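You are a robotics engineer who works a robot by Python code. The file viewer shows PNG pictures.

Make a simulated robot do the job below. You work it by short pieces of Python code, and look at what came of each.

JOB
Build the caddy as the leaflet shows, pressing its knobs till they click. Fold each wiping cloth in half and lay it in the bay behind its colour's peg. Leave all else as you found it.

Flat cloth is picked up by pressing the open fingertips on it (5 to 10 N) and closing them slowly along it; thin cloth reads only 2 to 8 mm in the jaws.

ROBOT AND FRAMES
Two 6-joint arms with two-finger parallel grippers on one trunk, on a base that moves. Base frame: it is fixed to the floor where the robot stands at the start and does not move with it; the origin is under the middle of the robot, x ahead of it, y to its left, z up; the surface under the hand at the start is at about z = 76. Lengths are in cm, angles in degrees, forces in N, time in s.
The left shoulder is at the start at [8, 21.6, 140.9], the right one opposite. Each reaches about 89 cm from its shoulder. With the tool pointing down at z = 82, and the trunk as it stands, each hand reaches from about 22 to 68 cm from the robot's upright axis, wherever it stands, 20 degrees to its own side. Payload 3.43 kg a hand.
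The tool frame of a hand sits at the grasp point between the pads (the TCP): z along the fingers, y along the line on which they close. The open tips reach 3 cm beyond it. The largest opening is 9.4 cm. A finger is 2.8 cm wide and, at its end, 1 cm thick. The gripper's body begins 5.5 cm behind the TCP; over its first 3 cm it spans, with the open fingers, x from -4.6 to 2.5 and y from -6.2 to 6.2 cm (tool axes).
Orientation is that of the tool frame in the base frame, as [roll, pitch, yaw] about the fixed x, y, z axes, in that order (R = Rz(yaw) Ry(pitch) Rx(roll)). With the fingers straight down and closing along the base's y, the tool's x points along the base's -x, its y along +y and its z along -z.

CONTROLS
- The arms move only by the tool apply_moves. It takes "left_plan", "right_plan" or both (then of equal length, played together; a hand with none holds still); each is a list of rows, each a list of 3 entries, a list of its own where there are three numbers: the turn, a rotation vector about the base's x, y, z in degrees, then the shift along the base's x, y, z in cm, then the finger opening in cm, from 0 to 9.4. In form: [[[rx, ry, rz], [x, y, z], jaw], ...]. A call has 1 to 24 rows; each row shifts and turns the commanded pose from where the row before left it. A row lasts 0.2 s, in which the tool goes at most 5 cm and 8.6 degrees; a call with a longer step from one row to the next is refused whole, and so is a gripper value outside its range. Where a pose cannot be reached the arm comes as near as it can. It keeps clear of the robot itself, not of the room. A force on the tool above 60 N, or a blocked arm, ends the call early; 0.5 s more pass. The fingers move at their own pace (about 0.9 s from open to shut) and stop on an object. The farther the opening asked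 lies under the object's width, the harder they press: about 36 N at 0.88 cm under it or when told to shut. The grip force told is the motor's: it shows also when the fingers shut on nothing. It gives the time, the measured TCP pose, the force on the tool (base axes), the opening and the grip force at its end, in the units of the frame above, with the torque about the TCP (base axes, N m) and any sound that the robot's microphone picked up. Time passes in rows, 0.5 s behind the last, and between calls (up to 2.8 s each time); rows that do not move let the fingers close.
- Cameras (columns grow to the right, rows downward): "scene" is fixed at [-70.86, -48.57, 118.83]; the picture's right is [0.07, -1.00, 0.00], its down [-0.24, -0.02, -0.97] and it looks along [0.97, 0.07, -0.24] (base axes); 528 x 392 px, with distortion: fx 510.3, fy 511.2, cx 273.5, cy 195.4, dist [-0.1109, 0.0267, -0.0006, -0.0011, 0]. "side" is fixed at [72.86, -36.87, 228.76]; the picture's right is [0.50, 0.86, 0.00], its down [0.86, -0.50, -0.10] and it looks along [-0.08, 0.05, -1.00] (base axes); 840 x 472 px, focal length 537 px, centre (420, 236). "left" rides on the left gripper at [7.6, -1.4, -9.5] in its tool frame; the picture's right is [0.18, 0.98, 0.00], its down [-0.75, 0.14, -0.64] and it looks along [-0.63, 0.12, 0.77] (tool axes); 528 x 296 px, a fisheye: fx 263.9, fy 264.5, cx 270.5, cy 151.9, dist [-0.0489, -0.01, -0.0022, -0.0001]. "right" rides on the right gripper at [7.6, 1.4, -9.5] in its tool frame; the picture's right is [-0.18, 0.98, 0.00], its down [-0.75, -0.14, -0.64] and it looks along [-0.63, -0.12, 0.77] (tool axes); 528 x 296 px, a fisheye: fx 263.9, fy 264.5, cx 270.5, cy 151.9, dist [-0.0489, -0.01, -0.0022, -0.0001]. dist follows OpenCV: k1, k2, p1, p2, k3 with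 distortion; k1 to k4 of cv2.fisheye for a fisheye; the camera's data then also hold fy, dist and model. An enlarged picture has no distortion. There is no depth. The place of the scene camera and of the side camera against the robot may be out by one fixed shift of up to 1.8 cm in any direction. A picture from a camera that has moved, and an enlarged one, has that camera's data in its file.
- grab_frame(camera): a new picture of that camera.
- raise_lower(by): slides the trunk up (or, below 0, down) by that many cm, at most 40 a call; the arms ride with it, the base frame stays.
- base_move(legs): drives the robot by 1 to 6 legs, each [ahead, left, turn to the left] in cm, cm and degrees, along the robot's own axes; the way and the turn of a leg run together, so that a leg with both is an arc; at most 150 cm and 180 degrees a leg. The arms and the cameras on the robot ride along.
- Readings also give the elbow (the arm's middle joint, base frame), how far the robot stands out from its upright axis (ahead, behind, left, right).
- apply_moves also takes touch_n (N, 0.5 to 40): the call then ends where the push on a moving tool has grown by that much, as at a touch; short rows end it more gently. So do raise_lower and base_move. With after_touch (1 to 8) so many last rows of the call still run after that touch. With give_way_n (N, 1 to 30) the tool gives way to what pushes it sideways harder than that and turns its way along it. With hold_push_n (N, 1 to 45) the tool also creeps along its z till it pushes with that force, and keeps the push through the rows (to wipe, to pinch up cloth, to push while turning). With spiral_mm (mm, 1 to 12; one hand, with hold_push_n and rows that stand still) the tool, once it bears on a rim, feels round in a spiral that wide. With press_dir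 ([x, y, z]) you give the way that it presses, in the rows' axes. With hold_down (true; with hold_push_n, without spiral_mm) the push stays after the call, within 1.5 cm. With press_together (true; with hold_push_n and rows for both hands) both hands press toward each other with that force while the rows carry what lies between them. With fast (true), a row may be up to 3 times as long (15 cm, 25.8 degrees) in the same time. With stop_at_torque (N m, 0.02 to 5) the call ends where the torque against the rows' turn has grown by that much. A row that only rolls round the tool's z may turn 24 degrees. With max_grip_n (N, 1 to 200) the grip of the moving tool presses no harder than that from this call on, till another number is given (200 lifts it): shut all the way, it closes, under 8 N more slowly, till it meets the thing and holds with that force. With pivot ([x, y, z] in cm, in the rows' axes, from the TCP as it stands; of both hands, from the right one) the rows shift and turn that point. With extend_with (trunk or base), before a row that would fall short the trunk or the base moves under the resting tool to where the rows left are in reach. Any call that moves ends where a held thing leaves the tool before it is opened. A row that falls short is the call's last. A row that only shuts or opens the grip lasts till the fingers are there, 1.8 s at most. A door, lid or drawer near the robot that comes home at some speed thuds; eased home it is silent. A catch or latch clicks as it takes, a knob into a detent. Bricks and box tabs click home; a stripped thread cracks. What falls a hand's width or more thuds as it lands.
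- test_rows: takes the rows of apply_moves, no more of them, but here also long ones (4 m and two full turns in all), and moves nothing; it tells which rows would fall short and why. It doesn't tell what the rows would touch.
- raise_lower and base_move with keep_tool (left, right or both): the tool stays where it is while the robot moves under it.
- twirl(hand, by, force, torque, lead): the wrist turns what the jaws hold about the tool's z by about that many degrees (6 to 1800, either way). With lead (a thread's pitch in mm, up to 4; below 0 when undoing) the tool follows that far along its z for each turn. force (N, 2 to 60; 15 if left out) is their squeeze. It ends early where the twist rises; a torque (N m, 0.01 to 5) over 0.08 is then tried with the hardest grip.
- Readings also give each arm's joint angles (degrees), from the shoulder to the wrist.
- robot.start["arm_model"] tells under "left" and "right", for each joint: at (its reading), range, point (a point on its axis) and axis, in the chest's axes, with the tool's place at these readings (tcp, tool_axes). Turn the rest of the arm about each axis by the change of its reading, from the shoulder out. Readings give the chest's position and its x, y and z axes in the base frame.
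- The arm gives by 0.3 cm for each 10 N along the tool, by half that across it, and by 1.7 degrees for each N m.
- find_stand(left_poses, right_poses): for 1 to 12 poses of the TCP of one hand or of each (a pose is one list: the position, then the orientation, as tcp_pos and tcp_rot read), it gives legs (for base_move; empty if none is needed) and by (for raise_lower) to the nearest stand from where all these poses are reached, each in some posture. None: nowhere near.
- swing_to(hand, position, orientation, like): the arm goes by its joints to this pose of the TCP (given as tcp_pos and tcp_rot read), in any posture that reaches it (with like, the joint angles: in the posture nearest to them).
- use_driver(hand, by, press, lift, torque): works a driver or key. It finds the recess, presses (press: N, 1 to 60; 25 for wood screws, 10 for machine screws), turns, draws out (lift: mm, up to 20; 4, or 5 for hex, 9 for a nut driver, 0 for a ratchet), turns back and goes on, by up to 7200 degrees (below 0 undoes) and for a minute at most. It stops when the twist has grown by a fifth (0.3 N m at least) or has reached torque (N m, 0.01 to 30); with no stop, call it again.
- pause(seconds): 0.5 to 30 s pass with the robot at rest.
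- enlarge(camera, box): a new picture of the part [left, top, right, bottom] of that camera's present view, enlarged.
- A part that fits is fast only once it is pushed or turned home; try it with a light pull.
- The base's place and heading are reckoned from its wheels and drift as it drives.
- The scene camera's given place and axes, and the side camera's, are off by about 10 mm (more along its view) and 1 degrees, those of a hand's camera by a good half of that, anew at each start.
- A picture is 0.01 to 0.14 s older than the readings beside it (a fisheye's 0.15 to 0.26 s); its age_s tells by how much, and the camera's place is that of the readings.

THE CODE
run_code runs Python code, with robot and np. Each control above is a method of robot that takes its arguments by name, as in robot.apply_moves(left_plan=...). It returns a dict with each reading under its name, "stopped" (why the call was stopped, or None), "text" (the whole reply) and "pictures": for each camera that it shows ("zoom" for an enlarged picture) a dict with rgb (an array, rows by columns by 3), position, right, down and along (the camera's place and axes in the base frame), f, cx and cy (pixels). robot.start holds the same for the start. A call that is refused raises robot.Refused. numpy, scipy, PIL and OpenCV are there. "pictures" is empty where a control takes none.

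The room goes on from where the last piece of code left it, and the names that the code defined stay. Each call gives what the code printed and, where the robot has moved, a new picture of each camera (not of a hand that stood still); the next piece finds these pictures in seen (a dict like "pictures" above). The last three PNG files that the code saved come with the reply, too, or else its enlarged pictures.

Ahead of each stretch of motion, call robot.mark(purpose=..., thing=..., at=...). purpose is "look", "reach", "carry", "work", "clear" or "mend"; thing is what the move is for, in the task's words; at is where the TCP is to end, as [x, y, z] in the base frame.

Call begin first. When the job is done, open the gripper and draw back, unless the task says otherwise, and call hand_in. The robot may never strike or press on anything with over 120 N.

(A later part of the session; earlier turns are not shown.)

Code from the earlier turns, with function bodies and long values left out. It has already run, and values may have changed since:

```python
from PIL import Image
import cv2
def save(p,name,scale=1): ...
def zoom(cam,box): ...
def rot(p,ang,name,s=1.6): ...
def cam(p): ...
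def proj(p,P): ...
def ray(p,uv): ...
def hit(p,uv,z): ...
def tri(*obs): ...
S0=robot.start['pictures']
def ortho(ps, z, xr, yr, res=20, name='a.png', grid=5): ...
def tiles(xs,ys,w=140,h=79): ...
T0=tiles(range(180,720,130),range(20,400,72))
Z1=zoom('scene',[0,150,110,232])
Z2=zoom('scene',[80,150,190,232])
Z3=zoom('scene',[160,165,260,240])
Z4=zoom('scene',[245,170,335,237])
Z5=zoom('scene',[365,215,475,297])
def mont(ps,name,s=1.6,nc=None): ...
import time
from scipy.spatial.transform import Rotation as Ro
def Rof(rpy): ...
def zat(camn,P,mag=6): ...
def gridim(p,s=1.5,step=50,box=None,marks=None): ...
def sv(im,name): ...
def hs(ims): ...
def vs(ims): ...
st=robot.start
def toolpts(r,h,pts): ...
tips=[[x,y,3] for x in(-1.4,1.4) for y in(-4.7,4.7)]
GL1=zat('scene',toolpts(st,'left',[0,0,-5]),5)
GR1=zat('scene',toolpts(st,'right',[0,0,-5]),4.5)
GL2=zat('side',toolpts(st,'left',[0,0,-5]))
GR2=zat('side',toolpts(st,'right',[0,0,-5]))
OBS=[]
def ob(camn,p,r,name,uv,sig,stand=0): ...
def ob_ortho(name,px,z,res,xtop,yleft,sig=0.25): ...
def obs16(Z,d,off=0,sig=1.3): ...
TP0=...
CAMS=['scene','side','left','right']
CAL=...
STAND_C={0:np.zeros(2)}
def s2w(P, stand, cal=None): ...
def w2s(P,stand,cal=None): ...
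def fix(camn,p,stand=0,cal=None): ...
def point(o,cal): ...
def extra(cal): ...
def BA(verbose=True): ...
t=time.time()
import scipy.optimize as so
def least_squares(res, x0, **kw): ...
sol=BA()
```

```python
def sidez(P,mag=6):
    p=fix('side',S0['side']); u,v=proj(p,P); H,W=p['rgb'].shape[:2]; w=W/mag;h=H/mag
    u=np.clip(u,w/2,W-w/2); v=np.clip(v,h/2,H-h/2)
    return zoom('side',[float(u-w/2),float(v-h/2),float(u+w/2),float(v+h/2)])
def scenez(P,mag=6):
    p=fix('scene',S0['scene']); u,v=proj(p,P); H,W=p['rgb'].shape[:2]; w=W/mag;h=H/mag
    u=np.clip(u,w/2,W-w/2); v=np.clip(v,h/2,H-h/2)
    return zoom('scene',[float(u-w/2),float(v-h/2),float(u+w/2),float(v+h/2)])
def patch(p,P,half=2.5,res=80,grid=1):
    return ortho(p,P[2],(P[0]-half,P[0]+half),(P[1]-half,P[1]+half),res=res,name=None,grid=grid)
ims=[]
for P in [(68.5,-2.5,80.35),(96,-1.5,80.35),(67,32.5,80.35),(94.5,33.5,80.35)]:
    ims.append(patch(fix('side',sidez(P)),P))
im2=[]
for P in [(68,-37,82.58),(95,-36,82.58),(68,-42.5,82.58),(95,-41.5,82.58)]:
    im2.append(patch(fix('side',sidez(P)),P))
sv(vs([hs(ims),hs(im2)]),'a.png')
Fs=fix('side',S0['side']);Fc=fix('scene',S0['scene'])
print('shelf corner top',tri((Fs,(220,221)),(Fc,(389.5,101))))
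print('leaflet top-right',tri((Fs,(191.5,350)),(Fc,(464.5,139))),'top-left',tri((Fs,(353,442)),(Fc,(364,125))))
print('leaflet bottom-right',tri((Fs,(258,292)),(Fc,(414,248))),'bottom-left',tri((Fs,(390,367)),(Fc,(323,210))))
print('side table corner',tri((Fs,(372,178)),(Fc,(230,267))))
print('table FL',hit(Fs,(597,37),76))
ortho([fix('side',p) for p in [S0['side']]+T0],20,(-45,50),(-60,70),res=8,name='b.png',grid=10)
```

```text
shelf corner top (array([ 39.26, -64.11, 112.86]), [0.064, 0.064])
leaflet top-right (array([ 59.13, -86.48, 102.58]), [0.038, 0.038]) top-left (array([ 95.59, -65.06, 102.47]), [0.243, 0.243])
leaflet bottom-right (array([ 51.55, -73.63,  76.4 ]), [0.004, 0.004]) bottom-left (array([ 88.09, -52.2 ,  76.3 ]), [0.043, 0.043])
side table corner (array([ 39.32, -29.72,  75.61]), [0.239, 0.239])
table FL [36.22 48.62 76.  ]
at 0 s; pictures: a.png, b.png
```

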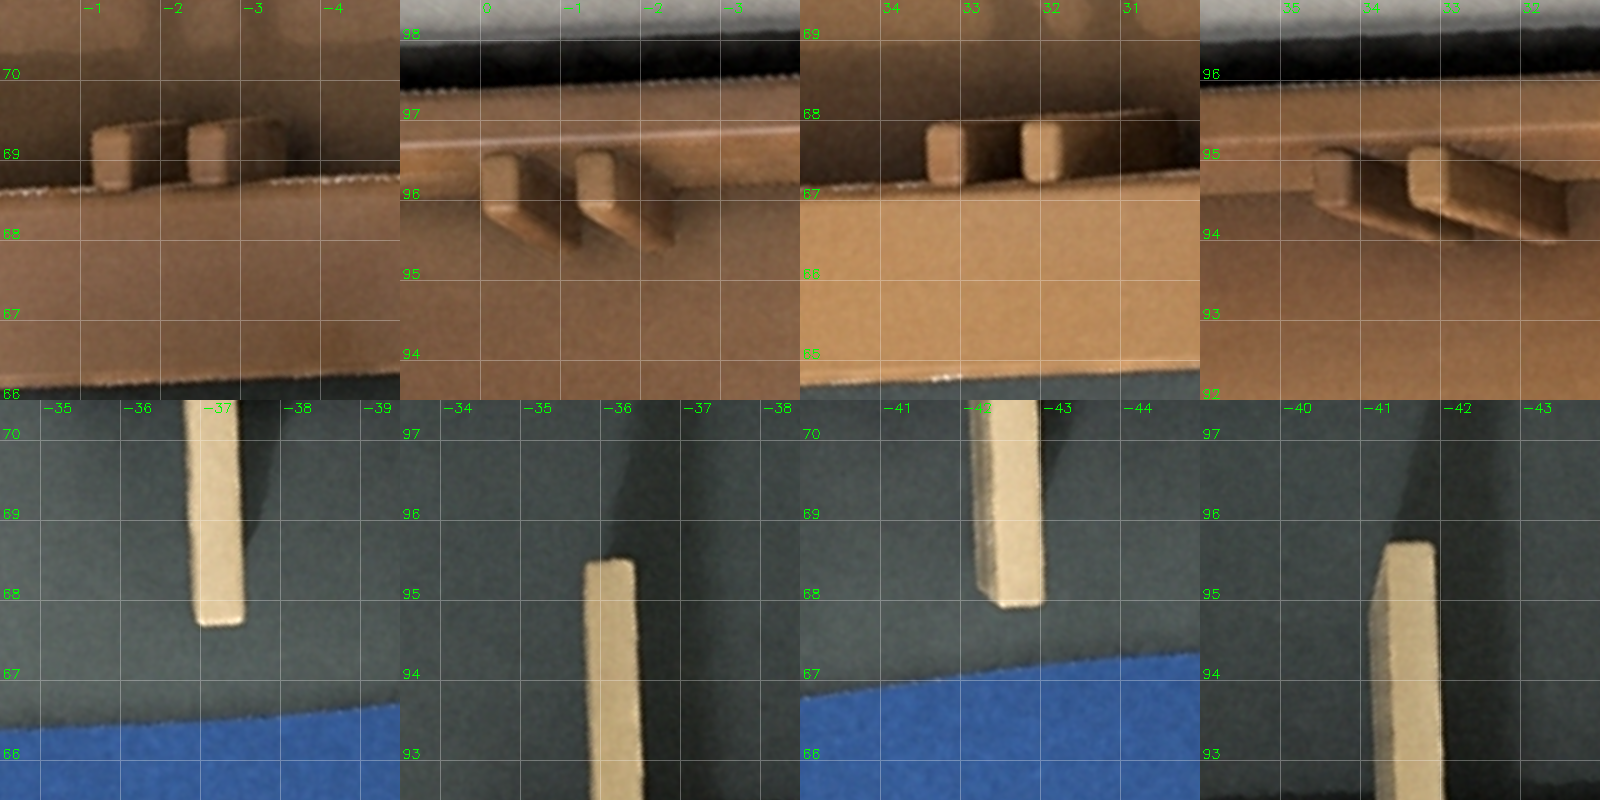

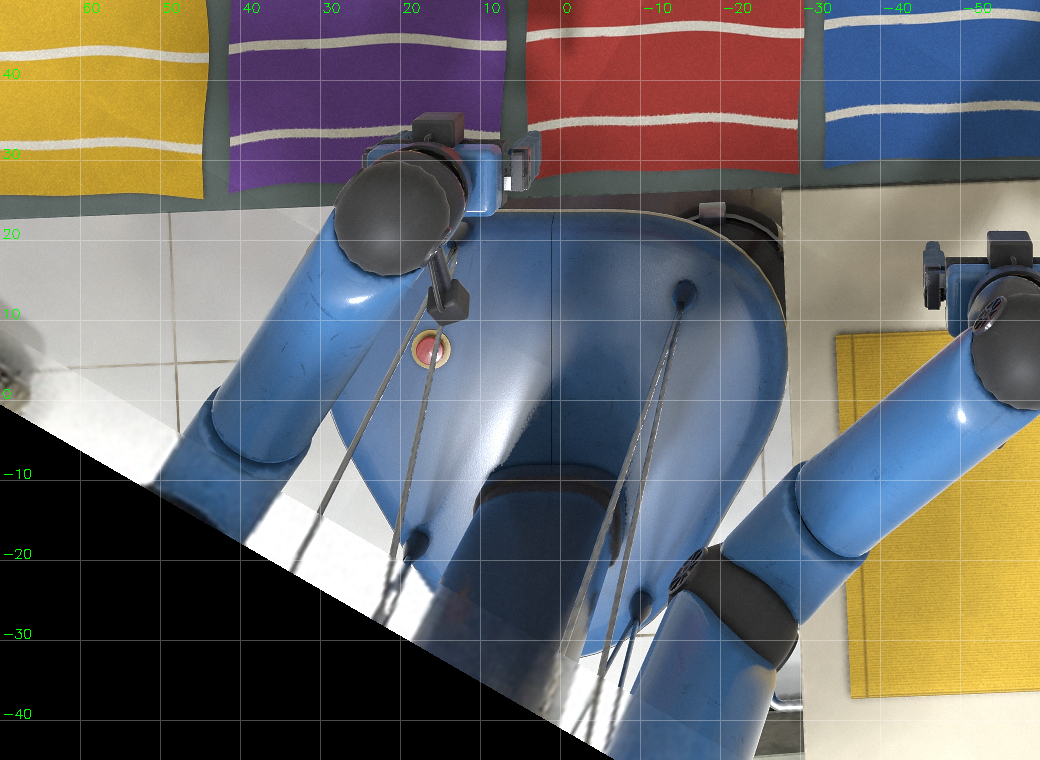

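```python
AM=robot.start['arm_model']; JI=[0,1,3,4,5,6]
def fk(h,q):
    m=AM[h]; R=np.eye(3); t=np.zeros(3); pts=[]
    for i in range(7):
        p=np.array(m['point'][i]); pts.append(R@p+t)
        if i==2: continue
        a=np.array(m['axis'][i]); a=a/np.linalg.norm(a)
        Ri=Ro.from_rotvec(a*np.radians(q[i]-m['at'][i])).as_matrix()
        t=R@(p-Ri@p)+t; R=R@Ri
    return R@np.array(m['tcp'])+t, R@np.array(m['tool_axes']).T, np.array(pts)
def ik(h,P,Rt,base,q0=None):
    # base=(x,y,heading,chest z)
    Rb=Ro.from_rotvec([0,0,np.radians(base[2])]).as_matrix(); o=np.array([base[0],base[1],base[3]])
    Pc=Rb.T@(np.asarray(P,float)-o); Rc=Rb.T@Rt
    rg=np.array(AM[h]['range'])[JI]
    if q0 is None:
        q0=np.array(AM[h]['at']); sh=np.array(AM[h]['point'][1]); az=np.degrees(np.arctan2(Pc[1]-sh[1],Pc[0]-sh[0]))
        q0[0]=az if h=='left' else -az; q0[1]=35;q0[3]=60;q0[5]=-85
        best=None
        for j7 in range(-165,170,30):
            q0[6]=j7; e=np.linalg.norm(Ro.from_matrix(fk(h,q0)[1]@Rc.T).as_rotvec())
            if best is None or e<best[0]: best=(e,j7)
        q0[6]=best[1]
    def f(x):
        q=np.zeros(7); q[JI]=x; p,R,_=fk(h,q)
        return np.concatenate([p-Pc,30*Ro.from_matrix(R@Rc.T).as_rotvec()])
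    s=so.least_squares(f,np.clip(np.array(q0,float)[JI],rg[:,0]+1e-3,rg[:,1]-1e-3),bounds=(rg[:,0],rg[:,1]),xtol=1e-4,ftol=1e-6)
    q=np.zeros(7); q[JI]=s.x; pts=fk(h,q)[2]@Rb.T+o
    return q,float(np.linalg.norm(s.fun)),pts
RD=Rof([180,0,180])
def Rt(yaw=0,tilt=0,roll=0):
    # fingers down, leaning forward by tilt (tips ahead) along heading yaw
    return Ro.from_euler('z',yaw,degrees=True).as_matrix()@Ro.from_euler('y',-tilt,degrees=True).as_matrix()@Ro.from_euler('x',roll,degrees=True).as_matrix()@RD
print(Rt(0,25)[:,2])
poses=dict(divA=([81.6,-36.7,83],Rt(2.3,25)),divAup=([81.6,-36.7,90],Rt(2.3,25)),divB=([81.8,-42.2,83],Rt(2.3,25)),s1=([82.7,-1.4,83],Rt(2.3,25)),s1up=([82.7,-1.4,90],Rt(2.3,25)),mid=([80,16,102],Rt(2.3,25)),s2=([81.2,33.2,83],Rt(2.3,25)),
 kP=([93,-23.5,80],Rt(0,25)),kB=([72,-23,80],Rt(0,25)),pP=([67.5,-10.2,87],Rt(2,25)),pB=([67,6,87],Rt(2,25)),pY=([66,24.3,84],Rt(2,30)),pR=([65.5,40.5,84],Rt(30,25)),kR=([45,-64,80],Rt(-70,25)),kY=([48,-84,80],Rt(-75,30)),bar=([82,-47.7,82],Rt(2.3,25)),barup=([82,15.8,96],Rt(2.3,25)),pF=([93.6,16.4,95],Rt(10,25)),pN=([69.8,15.3,95],Rt(2,25)))
for base in [(26,6,0,126),(26,6,2.4,124)]:
    print(base)
    for n,(P,R) in poses.items():
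        q,e,pts=ik('right',P,R,base); print(' ',n,round(e,2),q.round(0),'elbow',pts[3].round(0),'wrist',pts[5].round(0))
```

```text
[ 0.42  0.   -0.91]
(26, 6, 0, 126)
  divA 0.0 [ 29.  17.   0.  97.  13. -92. -28.] elbow [ 46. -22.  92.] wrist [ 73. -37. 102.]
  divAup 0.0 [  29.   21.    0.  104.   13. -103.  -26.] elbow [ 48. -23.  93.] wrist [ 73. -37. 109.]
  divB 0.0 [ 35.  21.   0.  90.  15. -91. -34.] elbow [ 48. -25.  94.] wrist [ 73. -43. 102.]
  s1 0.0 [-19.  13.   0. 101.  -7. -91.  15.] elbow [ 45. -12.  92.] wrist [ 74.  -2. 102.]
  s1up 0.0 [ -19.   18.    0.  109.   -7. -102.   14.] elbow [ 48. -11.  93.] wrist [ 74.  -2. 109.]
  mid 0.86 [ -40.   37.    0.  101.  -17. -115.   27.] elbow [53.  0. 99.] wrist [ 71.  16. 120.]
  s2 0.0 [-51.  50.   0.  39. -19. -73.  52.] elbow [ 53.   8. 106.] wrist [ 73.  33. 102.]
  kP 0.0 [  9.  26.   0.  77.   4. -78.  -9.] elbow [ 53. -19.  95.] wrist [ 84. -24.  99.]
  kB 0.0 [ 14.  -6.   0. 119.   6. -89. -13.] elbow [ 34. -15.  90.] wrist [ 63. -23.  99.]
  pP 0.0 [ -11.  -10.    0.  136.   -4. -102.    8.] elbow [ 32. -16.  90.] wrist [ 59. -11. 106.]
  pB 0.0 [ -41.    1.    0.  125.  -16. -106.   32.] elbow [ 37. -13.  90.] wrist [ 58.   6. 106.]
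  pY 0.0 [-61.  18.   0.  96. -26. -96.  52.] elbow [41. -3. 93.] wrist [ 56.  24. 102.]
  pR 0.0 [-65.  38.   0.  64. -14. -81.  35.] elbow [ 45.   7. 100.] wrist [ 58.  36. 103.]
  kR 0.0 [ 79.  10.   0. 100.   4. -86.  -8.] elbow [ 36. -25.  91.] wrist [ 42. -56.  99.]
  kY 0.0 [ 79.  45.   0.  43.   2. -58.  -5.] elbow [ 39. -43. 103.] wrist [ 45. -74.  98.]
  bar 0.0 [ 40.  27.   0.  80.  16. -87. -40.] elbow [ 49. -28.  95.] wrist [ 73. -48. 101.]
  barup 0.0 [ -38.   33.    0.   95.  -15. -107.   29.] elbow [52. -1. 98.] wrist [ 73.  15. 115.]
  pF 0.0 [-31.  47.   0.  67.  -9. -91.  19.] elbow [ 59.  -1. 104.] wrist [ 85.  15. 114.]
  pN 0.64 [ -48.   20.    0.  115.  -20. -115.   35.] elbow [44. -4. 93.] wrist [ 61.  15. 113.]
(26, 6, 2.4, 124)
  divA 0.0 [ 32.  17.   0. 100.  13. -95. -28.] elbow [ 47. -22.  90.] wrist [ 73. -37. 102.]
  divAup 0.0 [  32.   22.    0.  107.   14. -107.  -26.] elbow [ 49. -24.  92.] wrist [ 73. -37. 109.]
  divB 0.0 [ 38.  21.   0.  93.  15. -94. -34.] elbow [ 48. -25.  92.] wrist [ 73. -43. 102.]
  s1 0.0 [-17.  13.   0. 106.  -7. -95.  15.] elbow [ 46. -11.  90.] wrist [ 74.  -2. 102.]
  s1up 0.0 [ -17.   18.    0.  112.   -7. -106.   13.] elbow [ 49. -10.  91.] wrist [ 74.  -2. 109.]
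  mid 2.44 [ -38.   36.    0.  103.  -18. -115.   27.] elbow [54.  1. 97.] wrist [ 71.  16. 119.]
  s2 0.0 [-50.  47.   0.  49. -19. -79.  50.] elbow [ 53.   8. 102.] wrist [ 73.  33. 102.]
  kP 0.0 [ 12.  25.   0.  82.   4. -82.  -9.] elbow [ 53. -18.  93.] wrist [ 84. -24.  99.]
  kB 0.0 [ 18.  -7.   0. 123.   6. -93. -14.] elbow [ 34. -15.  88.] wrist [ 63. -23.  99.]
  pP 0.0 [  -9.   -9.    0.  140.   -4. -106.    7.] elbow [ 33. -16.  88.] wrist [ 59. -11. 106.]
  pB 0.0 [ -39.    2.    0.  128.  -17. -110.   31.] elbow [ 38. -12.  88.] wrist [ 58.   6. 106.]
  pY 0.0 [ -60.   17.    0.  100.  -26. -100.   51.] elbow [42. -2. 91.] wrist [ 56.  24. 102.]
  pR 0.0 [-63.  37.   0.  69. -14. -86.  34.] elbow [45.  7. 97.] wrist [ 58.  36. 103.]
  kR 0.0 [ 82.  11.   0. 102.   4. -89.  -9.] elbow [ 37. -26.  89.] wrist [ 42. -56.  99.]
  kY 0.0 [ 82.  44.   0.  47.   3. -61.  -6.] elbow [ 40. -43. 101.] wrist [ 45. -74.  98.]
  bar 0.0 [ 43.  26.   0.  83.  17. -91. -40.] elbow [ 50. -28.  93.] wrist [ 73. -48. 101.]
  barup 0.0 [ -36.   34.    0.   99.  -16. -111.   28.] elbow [53. -1. 96.] wrist [ 73.  15. 115.]
  pF 0.0 [-29.  46.   0.  72.  -9. -95.  18.] elbow [ 60.  -0. 102.] wrist [ 85.  15. 114.]
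  pN 2.18 [ -47.   19.    0.  118.  -21. -115.   34.] elbow [45. -4. 91.] wrist [ 61.  15. 112.]
at 0 s; pictures: none, as the robot has not moved
```

```python
Zs=zoom('side',[600,0,840,236]); sv(gridim(Zs,1.5),'a.png')
print(tri((Fs,(735,193)),(fix('scene',Z1),(145/1.6,203/1.6))))
for P,R in [([58,55,102],Rt(40,40)),([50,62,100],Rt(60,35)),([40,66,95],Rt(80,25))]:
    q,e,pts=ik('left',P,R,(26,6.5,0,127)); print(round(e,2),q.round(0),pts[3].round(0),pts[5].round(0))
```

```text
(array([94.38, 52.33, 85.77]), [0.205, 0.205])
1.72 [  53.    5.    0.  147.    9. -113.   -7.] [38. 33. 91.] [ 49.  48. 117.]
0.0 [  67.    5.    0.  145.    4. -115.   -4.] [37. 34. 91.] [ 44.  52. 117.]
0.31 [  81.    5.    0.  136.    1. -115.   -1.] [35. 35. 91.] [ 38.  57. 113.]
at 0 s; pictures: a.png
```

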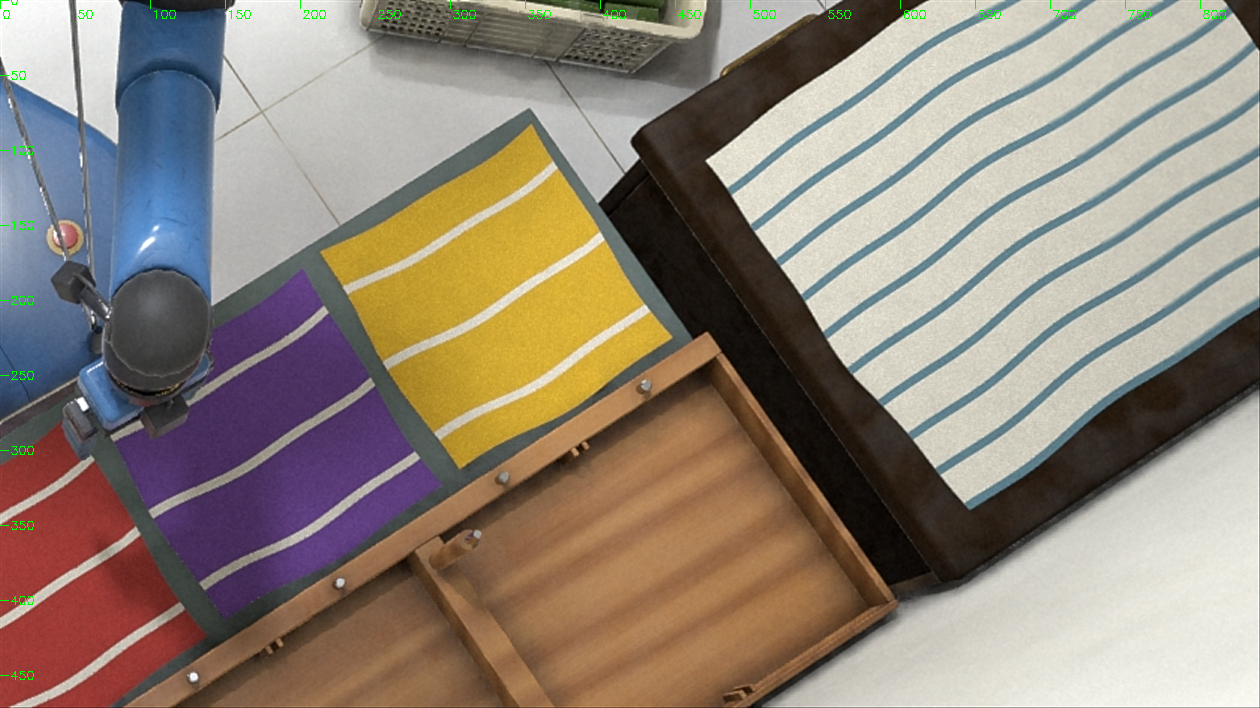

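```python
from scipy.spatial.transform import Slerp
from scipy.interpolate import PchipInterpolator
np.set_printoptions(precision=2,suppress=True,linewidth=150)
LAST={k:v for k,v in robot.start.items() if k!='pictures'}
JAW={'left':9.4,'right':9.4}; STAND=0
def pose(h): return np.array(LAST[h+'_tcp_pos'],float),Rof(LAST[h+'_tcp_rot'])
def upd(r,show=True,hands=('left','right')):
    global LAST
    LAST={**LAST,**{k:v for k,v in r.items() if k!='pictures'}}
    if show:
        for h in hands: print(h,'pos',LAST[h+'_tcp_pos'],'rot',LAST[h+'_tcp_rot'],'F',LAST[h+'_ft_force'],'T',LAST[h+'_torque'],'gap',LAST[h+'_finger_gap'],'grip',LAST[h+'_finger_force'])
        known=('left_','right_','clock','trunk travel','robot x','stands out','chest')
        ex=[l for l in r['text'].split('\n') if not l.startswith(known)]
        print('  t',LAST['clock'],'chest',LAST['chest position'],'stopped:',r['stopped'],'|',' / '.join(ex))
    return r
def dense(h,wps,start=None):
    # wps: list of (P,R or None,jaw or None); smooth curve through them
    p,R=start if start is not None else pose(h); Ps=[p];Rs=[R];Js=[JAW[h]]
    for w in wps:
        Ps.append(np.array(w[0],float)); Rs.append(Rs[-1] if len(w)<2 or w[1] is None else w[1]); Js.append(Js[-1] if len(w)<3 or w[2] is None else w[2])
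    Ps=np.array(Ps); RR=Ro.from_matrix(np.array(Rs))
    seg=[max(np.linalg.norm(Ps[i+1]-Ps[i]),np.degrees((RR[i+1]*RR[i].inv()).magnitude())*0.55,1e-3) for i in range(len(Ps)-1)]
    s=np.concatenate([[0],np.cumsum(seg)])
    return s,PchipInterpolator(s,Ps),Slerp(s,RR),(lambda t:np.interp(t,s,Js))
def mkrows(h,wps,n=None,step=4.2,ease=True,start=None):
    s,fp,fr,fj=dense(h,wps,start); L=s[-1]
    def build(n):
        w=np.ones(n)
        if ease and n>=4: w[0]=0.6; w[-1]=0.35; w[-2]=0.7
        t=np.concatenate([[0],np.cumsum(w)]); t=np.clip(t/t[-1]*L,0,L)
        P=fp(t);R=fr(t);J=fj(t)
        return [[list(map(float,np.degrees((R[i+1]*R[i].inv()).as_rotvec()))),list(map(float,P[i+1]-P[i])),float(np.clip(J[i+1],0,9.4))] for i in range(n)]
    if n is not None: return build(n)
    n=max(1,int(np.ceil(L/step)))
    while True:
        rows=build(n)
        if max(np.linalg.norm(r[1]) for r in rows)<=min(4.9,step*1.15) and max(np.linalg.norm(r[0]) for r in rows)<=8.4: return rows
        n+=1
def play(plans,show=True,**kw):
    n=len(next(iter(plans.values()))); r=None
    k=int(np.ceil(n/24)); cuts=np.linspace(0,n,k+1).round().astype(int)
    for a,b in zip(cuts[:-1],cuts[1:]):
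        r=robot.apply_moves(**{h+'_plan':v[a:b] for h,v in plans.items()},**kw)
        for h,v in plans.items(): JAW[h]=v[b-1][2]
        upd(r,show and (b==n or bool(r['stopped'])),tuple(plans))
        if r['stopped']: break
    return r
def plan(step=4.2,ease=True,**w):
    n=max(len(mkrows(h,v,step=step,ease=ease)) for h,v in w.items())
    return {h:mkrows(h,v,n=n,ease=ease) for h,v in w.items()}
def test(plans):
    return robot.test_rows(**{h+'_plan':v[:24] for h,v in plans.items()})['text']
def go(h,wps,step=4.2,ease=True,show=True,**kw): return play(plan(step=step,ease=ease,**{h:wps}),show=show,**kw)
pl=plan(left=[([48,25,108],Rt(22,22)),([33,57.5,114],Rt(55,35))],right=[([50,-43.2,108],Rt(2.3,25),3.2)])
print(len(pl['left']),test(pl))
```

```text
17 left hand would fall short: row 3, 4, 5, 10 (row 3: joint 5 at its end (1 is at the shoulder); short by 3.4 cm and 3.0 degrees; another posture of the arm reaches the last pose; with extend_with the robot looks for a place from which the rows are in reach)
at 0 s; pictures: scene, side
```

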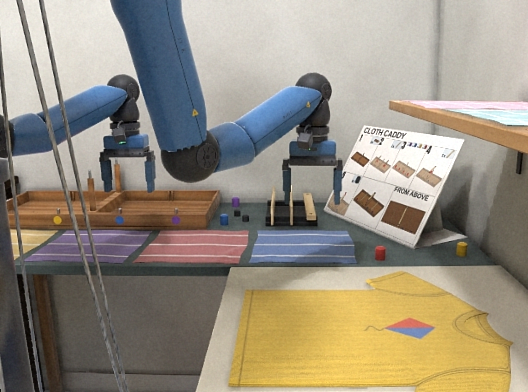

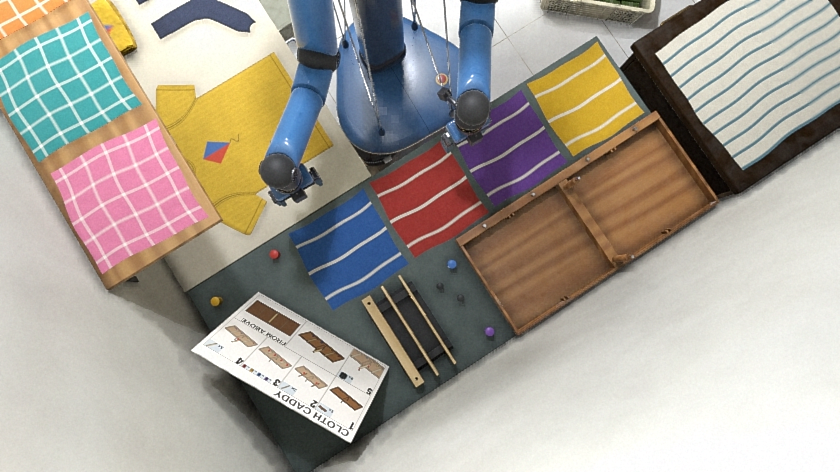

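```python
pl=plan(left=[([51,22,102],Rt(18,22)),([35,58.5,113],Rt(55,38))],right=[([50,-43.2,107],Rt(2.3,25),3.2)])
tx=test(pl); print(len(pl['left']),tx)
if 'fall short' not in tx or 'no row' in tx.lower():
    robot.mark(purpose='reach',thing='first divider',at=[76,-36.7,93])
    r=play(pl)
    A1=dict(r['pictures']); RA1=dict(LAST)
    A1s=scenez(pose('right')[0]+[-2,0,4],5); A1t=sidez(pose('right')[0]+[-2,0,4])
    r=upd(robot.base_move(legs=[[26,6.5,0]])); print(r['robot x, y, heading'],r['stands out'])
    if not r['stopped']:
        r=upd(robot.raise_lower(by=-14))
```

```text
18 every row is in reach
left pos [34.99, 58.49, 112.99] rot [-179.9, 38.1, -124.9] F [-2.4, 0.0, 1.8] T [0.09, -0.3, -0.13] gap 9.4 grip 0.2
right pos [50.09, -43.15, 106.9] rot [179.8, 25.0, -177.9] F [-1.2, -0.7, -1.5] T [-0.03, -0.32, 0.08] gap 3.19 grip 0.1
  t 4.1 chest [0.04, -0.01, 140.91] stopped: None | left joints allow a turn about the tool's z of: [170.0, -170.0] / right joints allow a turn about the tool's z of: [200.0, -140.0]
left pos [60.24, 65.09, 113.01] rot [-179.9, 38.2, -124.7] F [-1.4, 1.3, 0.2] T [0.08, -0.19, -0.06] gap 9.4 grip 0.0
right pos [75.7, -36.54, 107.02] rot [179.9, 25.0, -177.7] F [0.7, 0.1, -1.8] T [0.07, -0.21, -0.15] gap 3.19 grip 0.1
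  t 7.1 chest [25.47, 6.4, 140.91] stopped: None | 
[25.37, 6.01, 0.3] [53.0, 41.0, 64.0, 49.0]
left pos [60.4, 65.07, 99.01] rot [-180.0, 38.1, -124.7] F [-1.5, 0.2, 0.0] T [0.04, -0.11, 0.07] gap 9.4 grip 0.1
right pos [75.85, -36.58, 93.04] rot [179.8, 25.0, -177.7] F [1.2, 0.9, 1.5] T [-0.08, 0.2, -0.09] gap 3.19 grip 0.1
  t 9.4 chest [25.63, 6.37, 126.96] stopped: None |
at 9 s; pictures: scene, right, left, side, 069_zoom.png, 070_zoom.png
```

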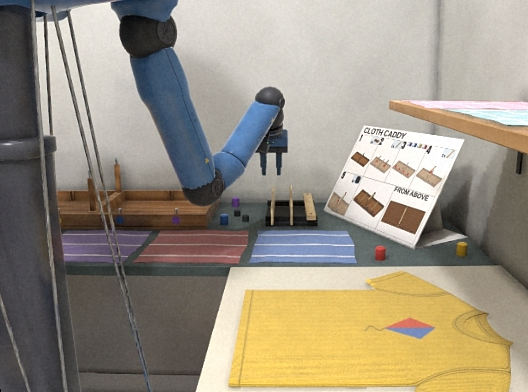

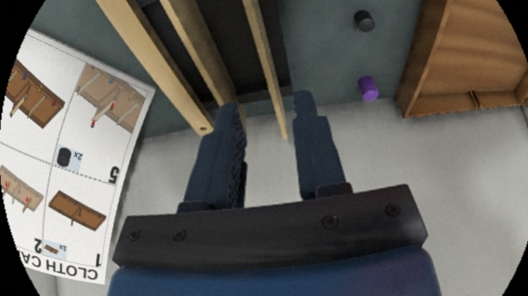

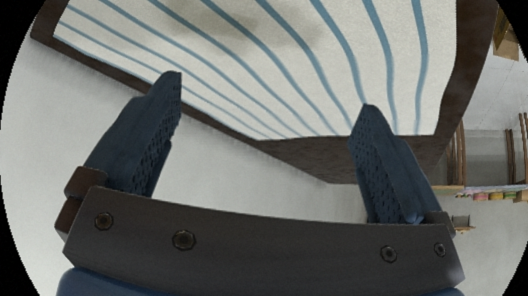

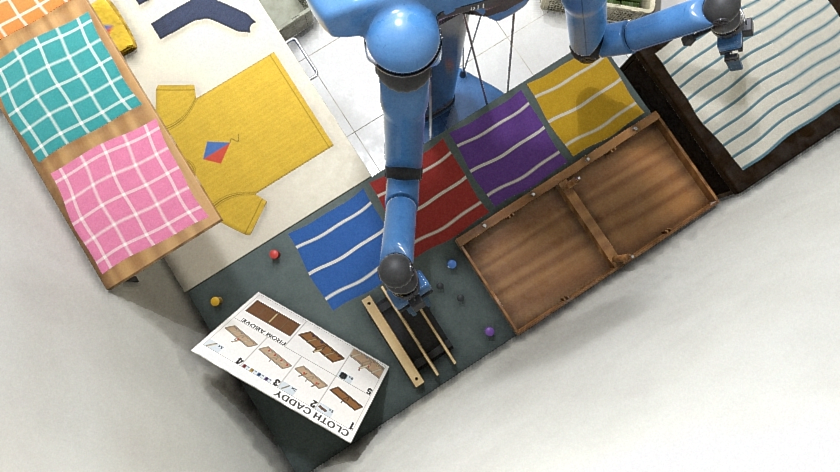

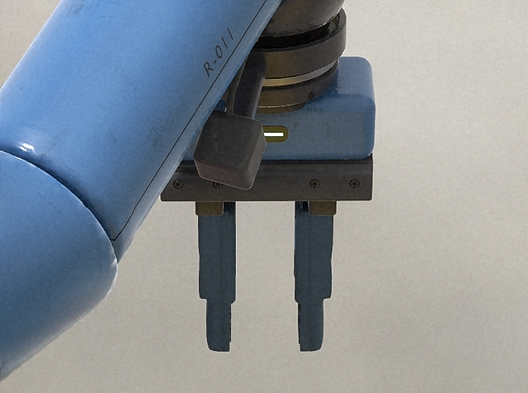

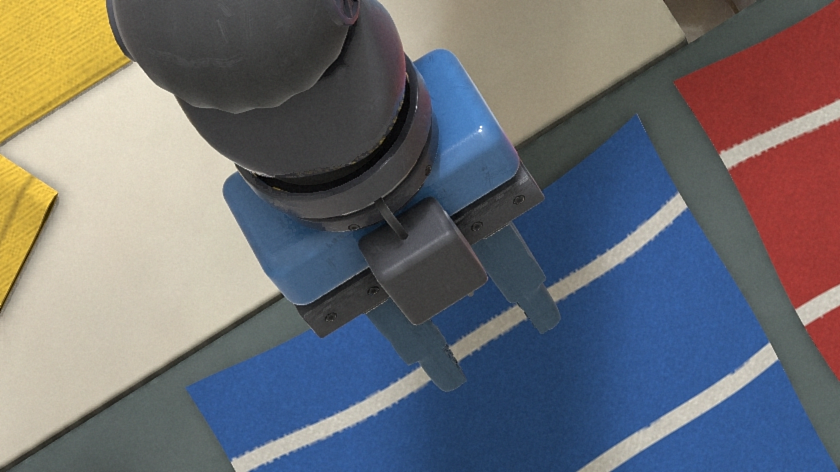

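```python
STAND=1; CAL['stand'][1]=np.zeros(3); STAND_C[1]=np.array([25.5,6.3])
TP0['f1']=([-2.43,2.17,-6.44],[.1,.1,.1]);TP0['f2']=([-2.43,3.93,-6.44],[.1,.1,.1])
CAL['tp']['f1']=np.array(TP0['f1'][0]);CAL['tp']['f2']=np.array(TP0['f2'][0])
def tpw(r,h,names,stand):
    return np.array([point(dict(name='T:%s:%s'%(h,n),r=r,stand=stand),CAL) for n in names])
NS=['s2:+','s1:+','s1:-','s2:-','tn:+','tn:-']; NF=['f2:+','f1:+','f1:-','f2:-','tf:+','tf:-']
def view(camn,p,P,stand=0,half=130,s=3):
    q=fix(camn,p,stand); m=proj(q,P); c=m.mean(0).round().astype(int)
    box=(c[0]-half,c[1]-half,c[0]+half,c[1]+half); print(camn,'box',box,'pred',m.round(1).tolist())
    return gridim(p,s,step=20,box=box,marks=m)
RB1=dict(LAST); B1=dict(seen)
B1s=scenez(pose('right')[0]+[-2,0,4],6); B1t=sidez(pose('right')[0]+[-2,0,4])
sv(hs([view('scene',A1s,tpw(RA1,'right',NS,0)),view('side',A1t,tpw(RA1,'right',NF,0))]),'a.png')
sv(hs([view('scene',B1s,tpw(RB1,'right',NS,1)),view('side',B1t,tpw(RB1,'right',NF,1))]),'b.png')
nm=['kP','k1','trBR','barF','dAF']
sv(gridim(B1['right'],3.2,step=20,marks=proj(fix('right',B1['right'],1),[CAL['pts'][n] for n in nm])),'c.png')
```

```text
scene box (np.int64(135), np.int64(109), np.int64(395), np.int64(369)) pred [[177.7, 184.0], [217.3, 183.8], [314.3, 183.4], [354.0, 183.3], [229.2, 350.1], [299.0, 349.9]]
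side box (np.int64(322), np.int64(162), np.int64(582), np.int64(422)) pred [[520.2, 201.6], [478.2, 227.8], [374.5, 292.6], [332.3, 319.0], [540.7, 334.2], [468.4, 379.6]]
scene box (np.int64(135), np.int64(108), np.int64(395), np.int64(368)) pred [[179.3, 188.8], [217.4, 188.5], [310.9, 188.3], [349.1, 188.4], [233.9, 338.4], [301.9, 338.3]]
side box (np.int64(321), np.int64(158), np.int64(581), np.int64(418)) pred [[521.7, 215.6], [484.3, 239.9], [391.7, 299.9], [354.0, 324.3], [508.4, 303.0], [443.3, 345.3]]
at 9 s; pictures: a.png, b.png, c.png
```

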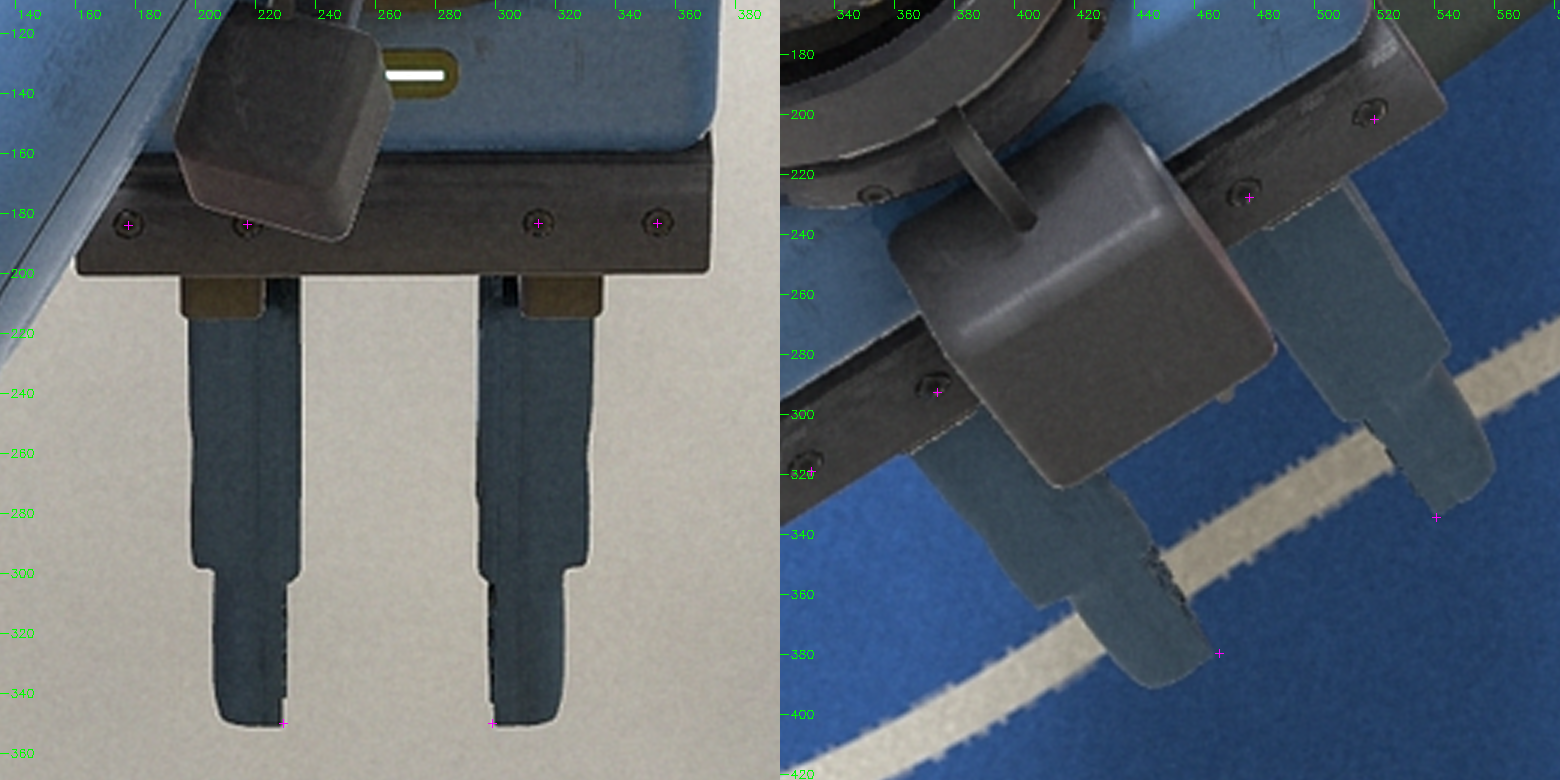

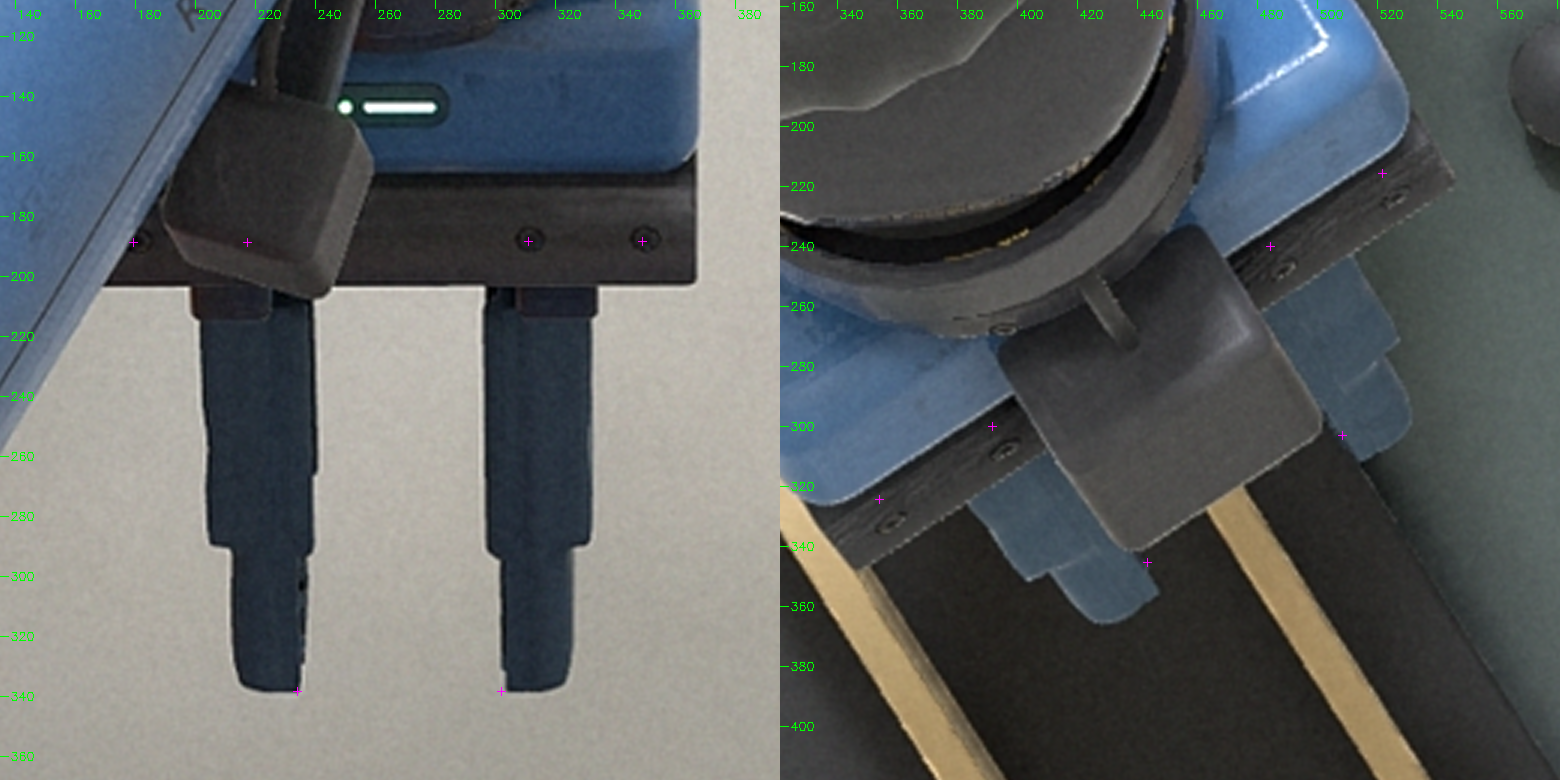

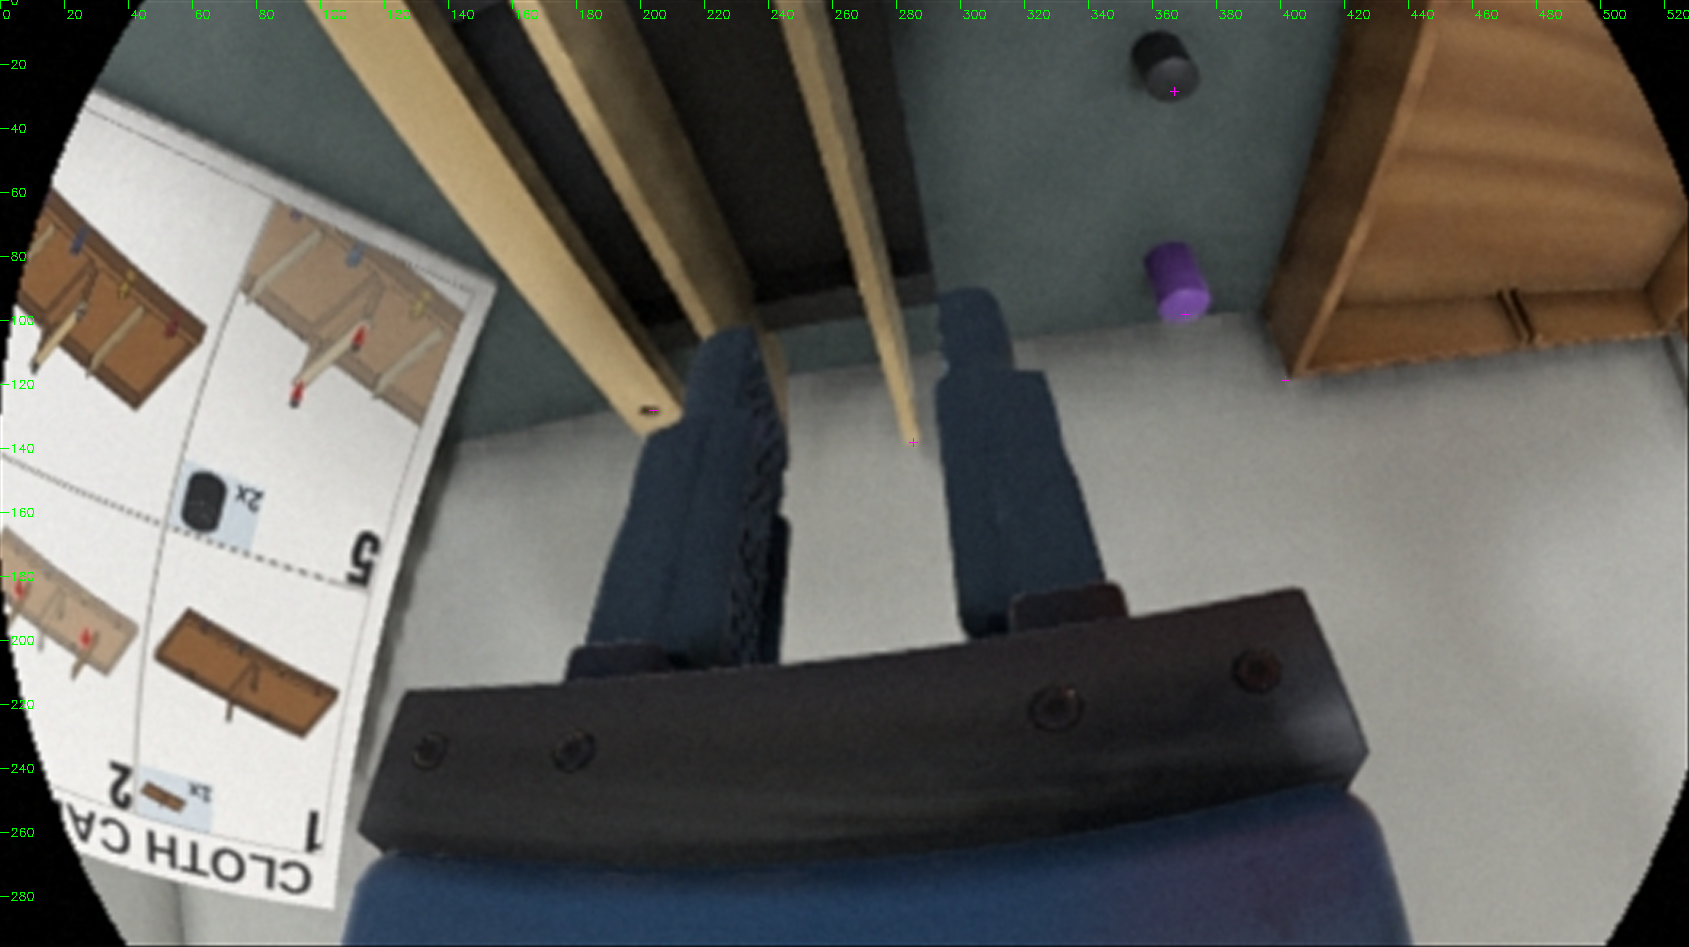

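```python
def obv(camn,p,r,stand,h,box,d,off=0,s=3,sig=0.8):
    for n,px in d.items(): ob(camn,p,r,'T:%s:%s'%(h,n),(box[0]+(px[0]-off)/s,box[1]+px[1]/s),sig,stand)
obv('scene',A1s,RA1,0,'right',(135,109),{'s2:+':(128,224),'s1:-':(538,223),'s2:-':(658,223),'rn:+':(76,274),'rn:-':(710,273)})
obv('side',A1t,RA1,0,'right',(322,162),{'f2:+':(1370,112),'f1:+':(1245,192),'f1:-':(933,386),'f2:-':(806,463)},780)
obv('scene',B1s,RB1,1,'right',(135,108),{'s1:-':(531,239),'s2:-':(646,239),'rn:-':(697,284)})
obv('side',B1t,RB1,1,'right',(321,158),{'f2:+':(1394,196),'f1:+':(1281,269),'f1:-':(1004,449),'f2:-':(891,521)},780)
for n,px in dict(barF=(650,411),dAF=(910,441),trBR=(1290,379)).items(): ob('right',B1['right'],RB1,n,np.array(px)/3.2,0.8,1)
sol=BA()
B1l=sidez(pose('left')[0]+[-2,-2,4])
sv(view('side',B1l,tpw(RB1,'left',NF,1),half=170),'a.png')
```

```text
scene [-1.96  0.44  1.93  0.63  0.42  0.59]
side [ 1.32 -0.27  1.03  0.27  0.58  0.14]
left [-0.18  0.24  1.07 -0.3   0.22 -0.13]
right [ 0.15 -0.11 -1.04 -0.64 -0.06  0.08]
stands {0: array([0., 0., 0.]), 1: array([ 0.35, -0.04,  0.04])} zt 76.05 rms 0.46
  big right kR 0 [1.14 1.66]
  big right kY 0 [-1.73  2.08]
side box (np.int64(309), np.int64(47), np.int64(649), np.int64(387)) pred [[480.4, 89.2], [479.9, 131.2], [478.4, 234.9], [477.6, 276.8], [480.5, 176.9], [477.3, 390.5]]
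at 9 s; pictures: a.png
```

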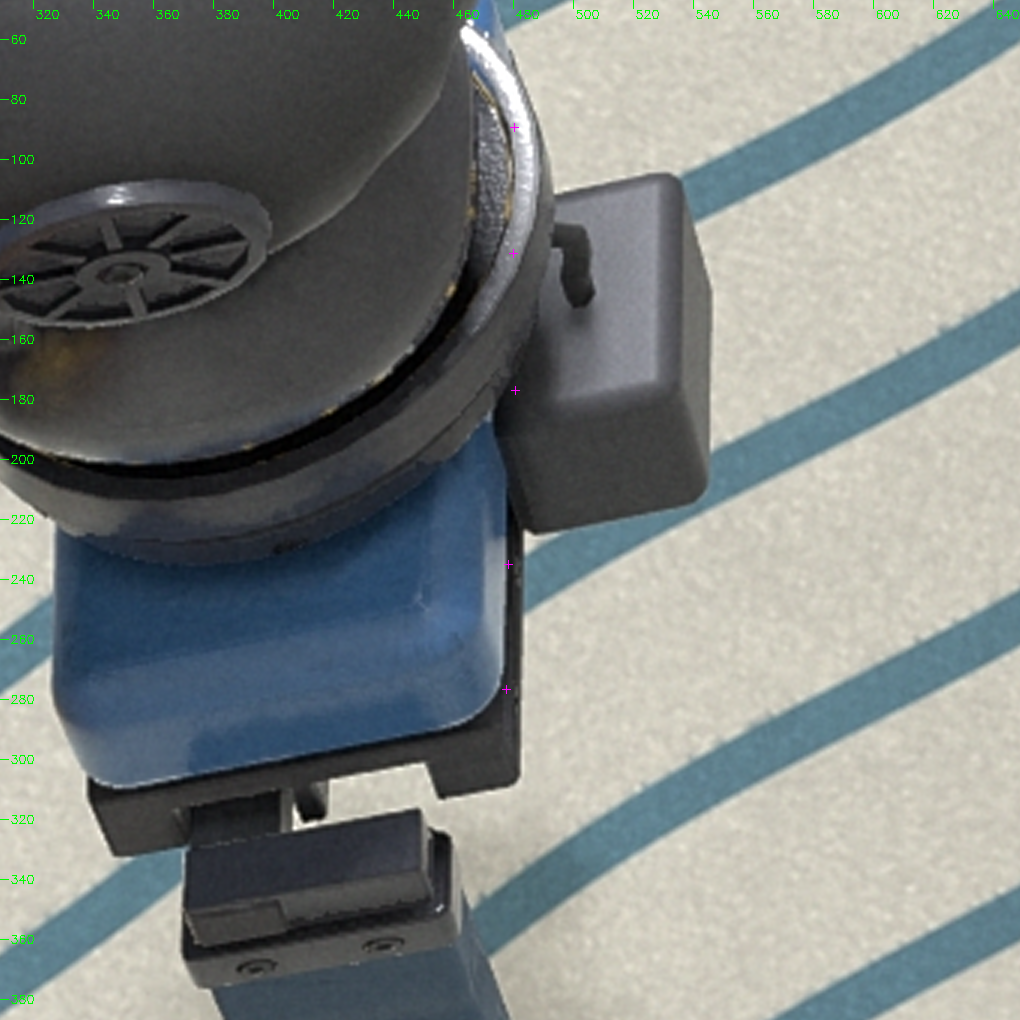

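```python
obv('side',B1l,RB1,1,'left',(309,47),{'rf:-':(518,783),'rn:-':(115,856)},sig=1.5)
# slots as points (from the patches made with the earlier calibration)
oldcal=dict(CAL); oldcal['cam']=dict(CAL['cam']); oldcal['cam']['side']=np.array([1.15,-0.61,0.99,0.12,0.65,0.15])
Fs_old=Fs
for n,P in dict(sl1N=(69.04,-1.99,80.35),sl1F=(96.25,-0.85,80.35),sl2N=(67.6,32.57,80.35),sl2F=(94.8,33.74,80.35)).items():
    ob('side',S0['side'],st,n,proj(Fs_old,np.array(P)),0.2); CAL['pts'][n]=np.array(P)
for n,P in dict(dAN=(67.69,-37.24,82.58),dAF=(95.51,-36.11,82.58),dBN=(67.92,-42.73,82.58),dBF=(95.72,-41.61,82.58)).items():
    ob('side',S0['side'],st,n,proj(Fs_old,np.array(P)),0.15)
_extra=extra
def extra(cal):
    e=_extra(cal); P=cal['pts']
    for n in ['sl1N','sl1F','sl2N','sl2F']: e.append((P[n][2]-P['trFR'][2])/0.03)
    return e
sol=BA(); W=CAL['pts']
for n in ['dAN','dAF','dBN','dBF','sl1N','sl1F','sl2N','sl2F']: print(n,W[n])
def ang(a,b): d=W[b]-W[a]; return np.degrees(np.arctan2(d[1],d[0]))
print(ang('dAN','dAF'),ang('dBN','dBF'),ang('sl1N','sl1F'),ang('sl2N','sl2F'))
def T(P): return w2s(P,STAND)
def TY(y): return y-CAL['stand'][STAND][2]
c=(W['dAN']+W['dAF'])/2; g=T([c[0]-0.3,c[1]-0.012,83.1]); print(g)
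robot.mark(purpose='reach',thing='first divider',at=g.tolist())
R25=Rt(TY(ang('dAN','dAF')),25)
r=go('right',[(g+[-1.2,-0.05,5],R25),(g,R25)],step=3)
C1=dict(r['pictures']); RC1=dict(LAST); C1t=sidez(c); C1s=scenez(c+[0,0,4])
ortho(fix('side',C1t),82.6,(66,98),(-44,-30),res=30,name='a.png',grid=2); sv(gridim(C1s,2),'b.png')
```

```text
scene [-1.93  0.43  1.93  0.63  0.4   0.59]
side [ 1.27 -0.32  1.02  0.24  0.61  0.13]
left [-0.18  0.24  1.07 -0.32  0.23 -0.13]
right [ 0.14 -0.11 -1.05 -0.66 -0.02  0.08]
stands {0: array([0., 0., 0.]), 1: array([ 0.42,  0.03, -0.03])} zt 76.04 rms 0.46
  big right kR 0 [1.14 1.7 ]
  big right kY 0 [-1.75  2.1 ]
dAN [ 67.7  -37.23  82.63]
dAF [ 95.48 -36.09  82.63]
dBN [ 67.92 -42.7   82.62]
dBF [ 95.69 -41.57  82.63]
sl1N [69.02 -1.98 80.4 ]
sl1F [96.21 -0.84 80.4 ]
sl2N [67.57 32.57 80.4 ]
sl2F [94.75 33.72 80.4 ]
2.3442626965227324 2.338003866705672 2.393953746075667 2.429058116727656
[ 80.9  -36.67  83.1 ]
right pos [80.93, -36.68, 83.02] rot [179.8, 25.0, -177.6] F [0.5, -0.3, 1.6] T [0.05, -0.05, -0.06] gap 3.19 grip 0.1
  t 10.9 chest [25.66, 6.37, 126.96] stopped: None | right joints allow a turn about the tool's z of: [200.0, -140.0]
at 11 s; pictures: scene, right, side, a.png, b.png
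```

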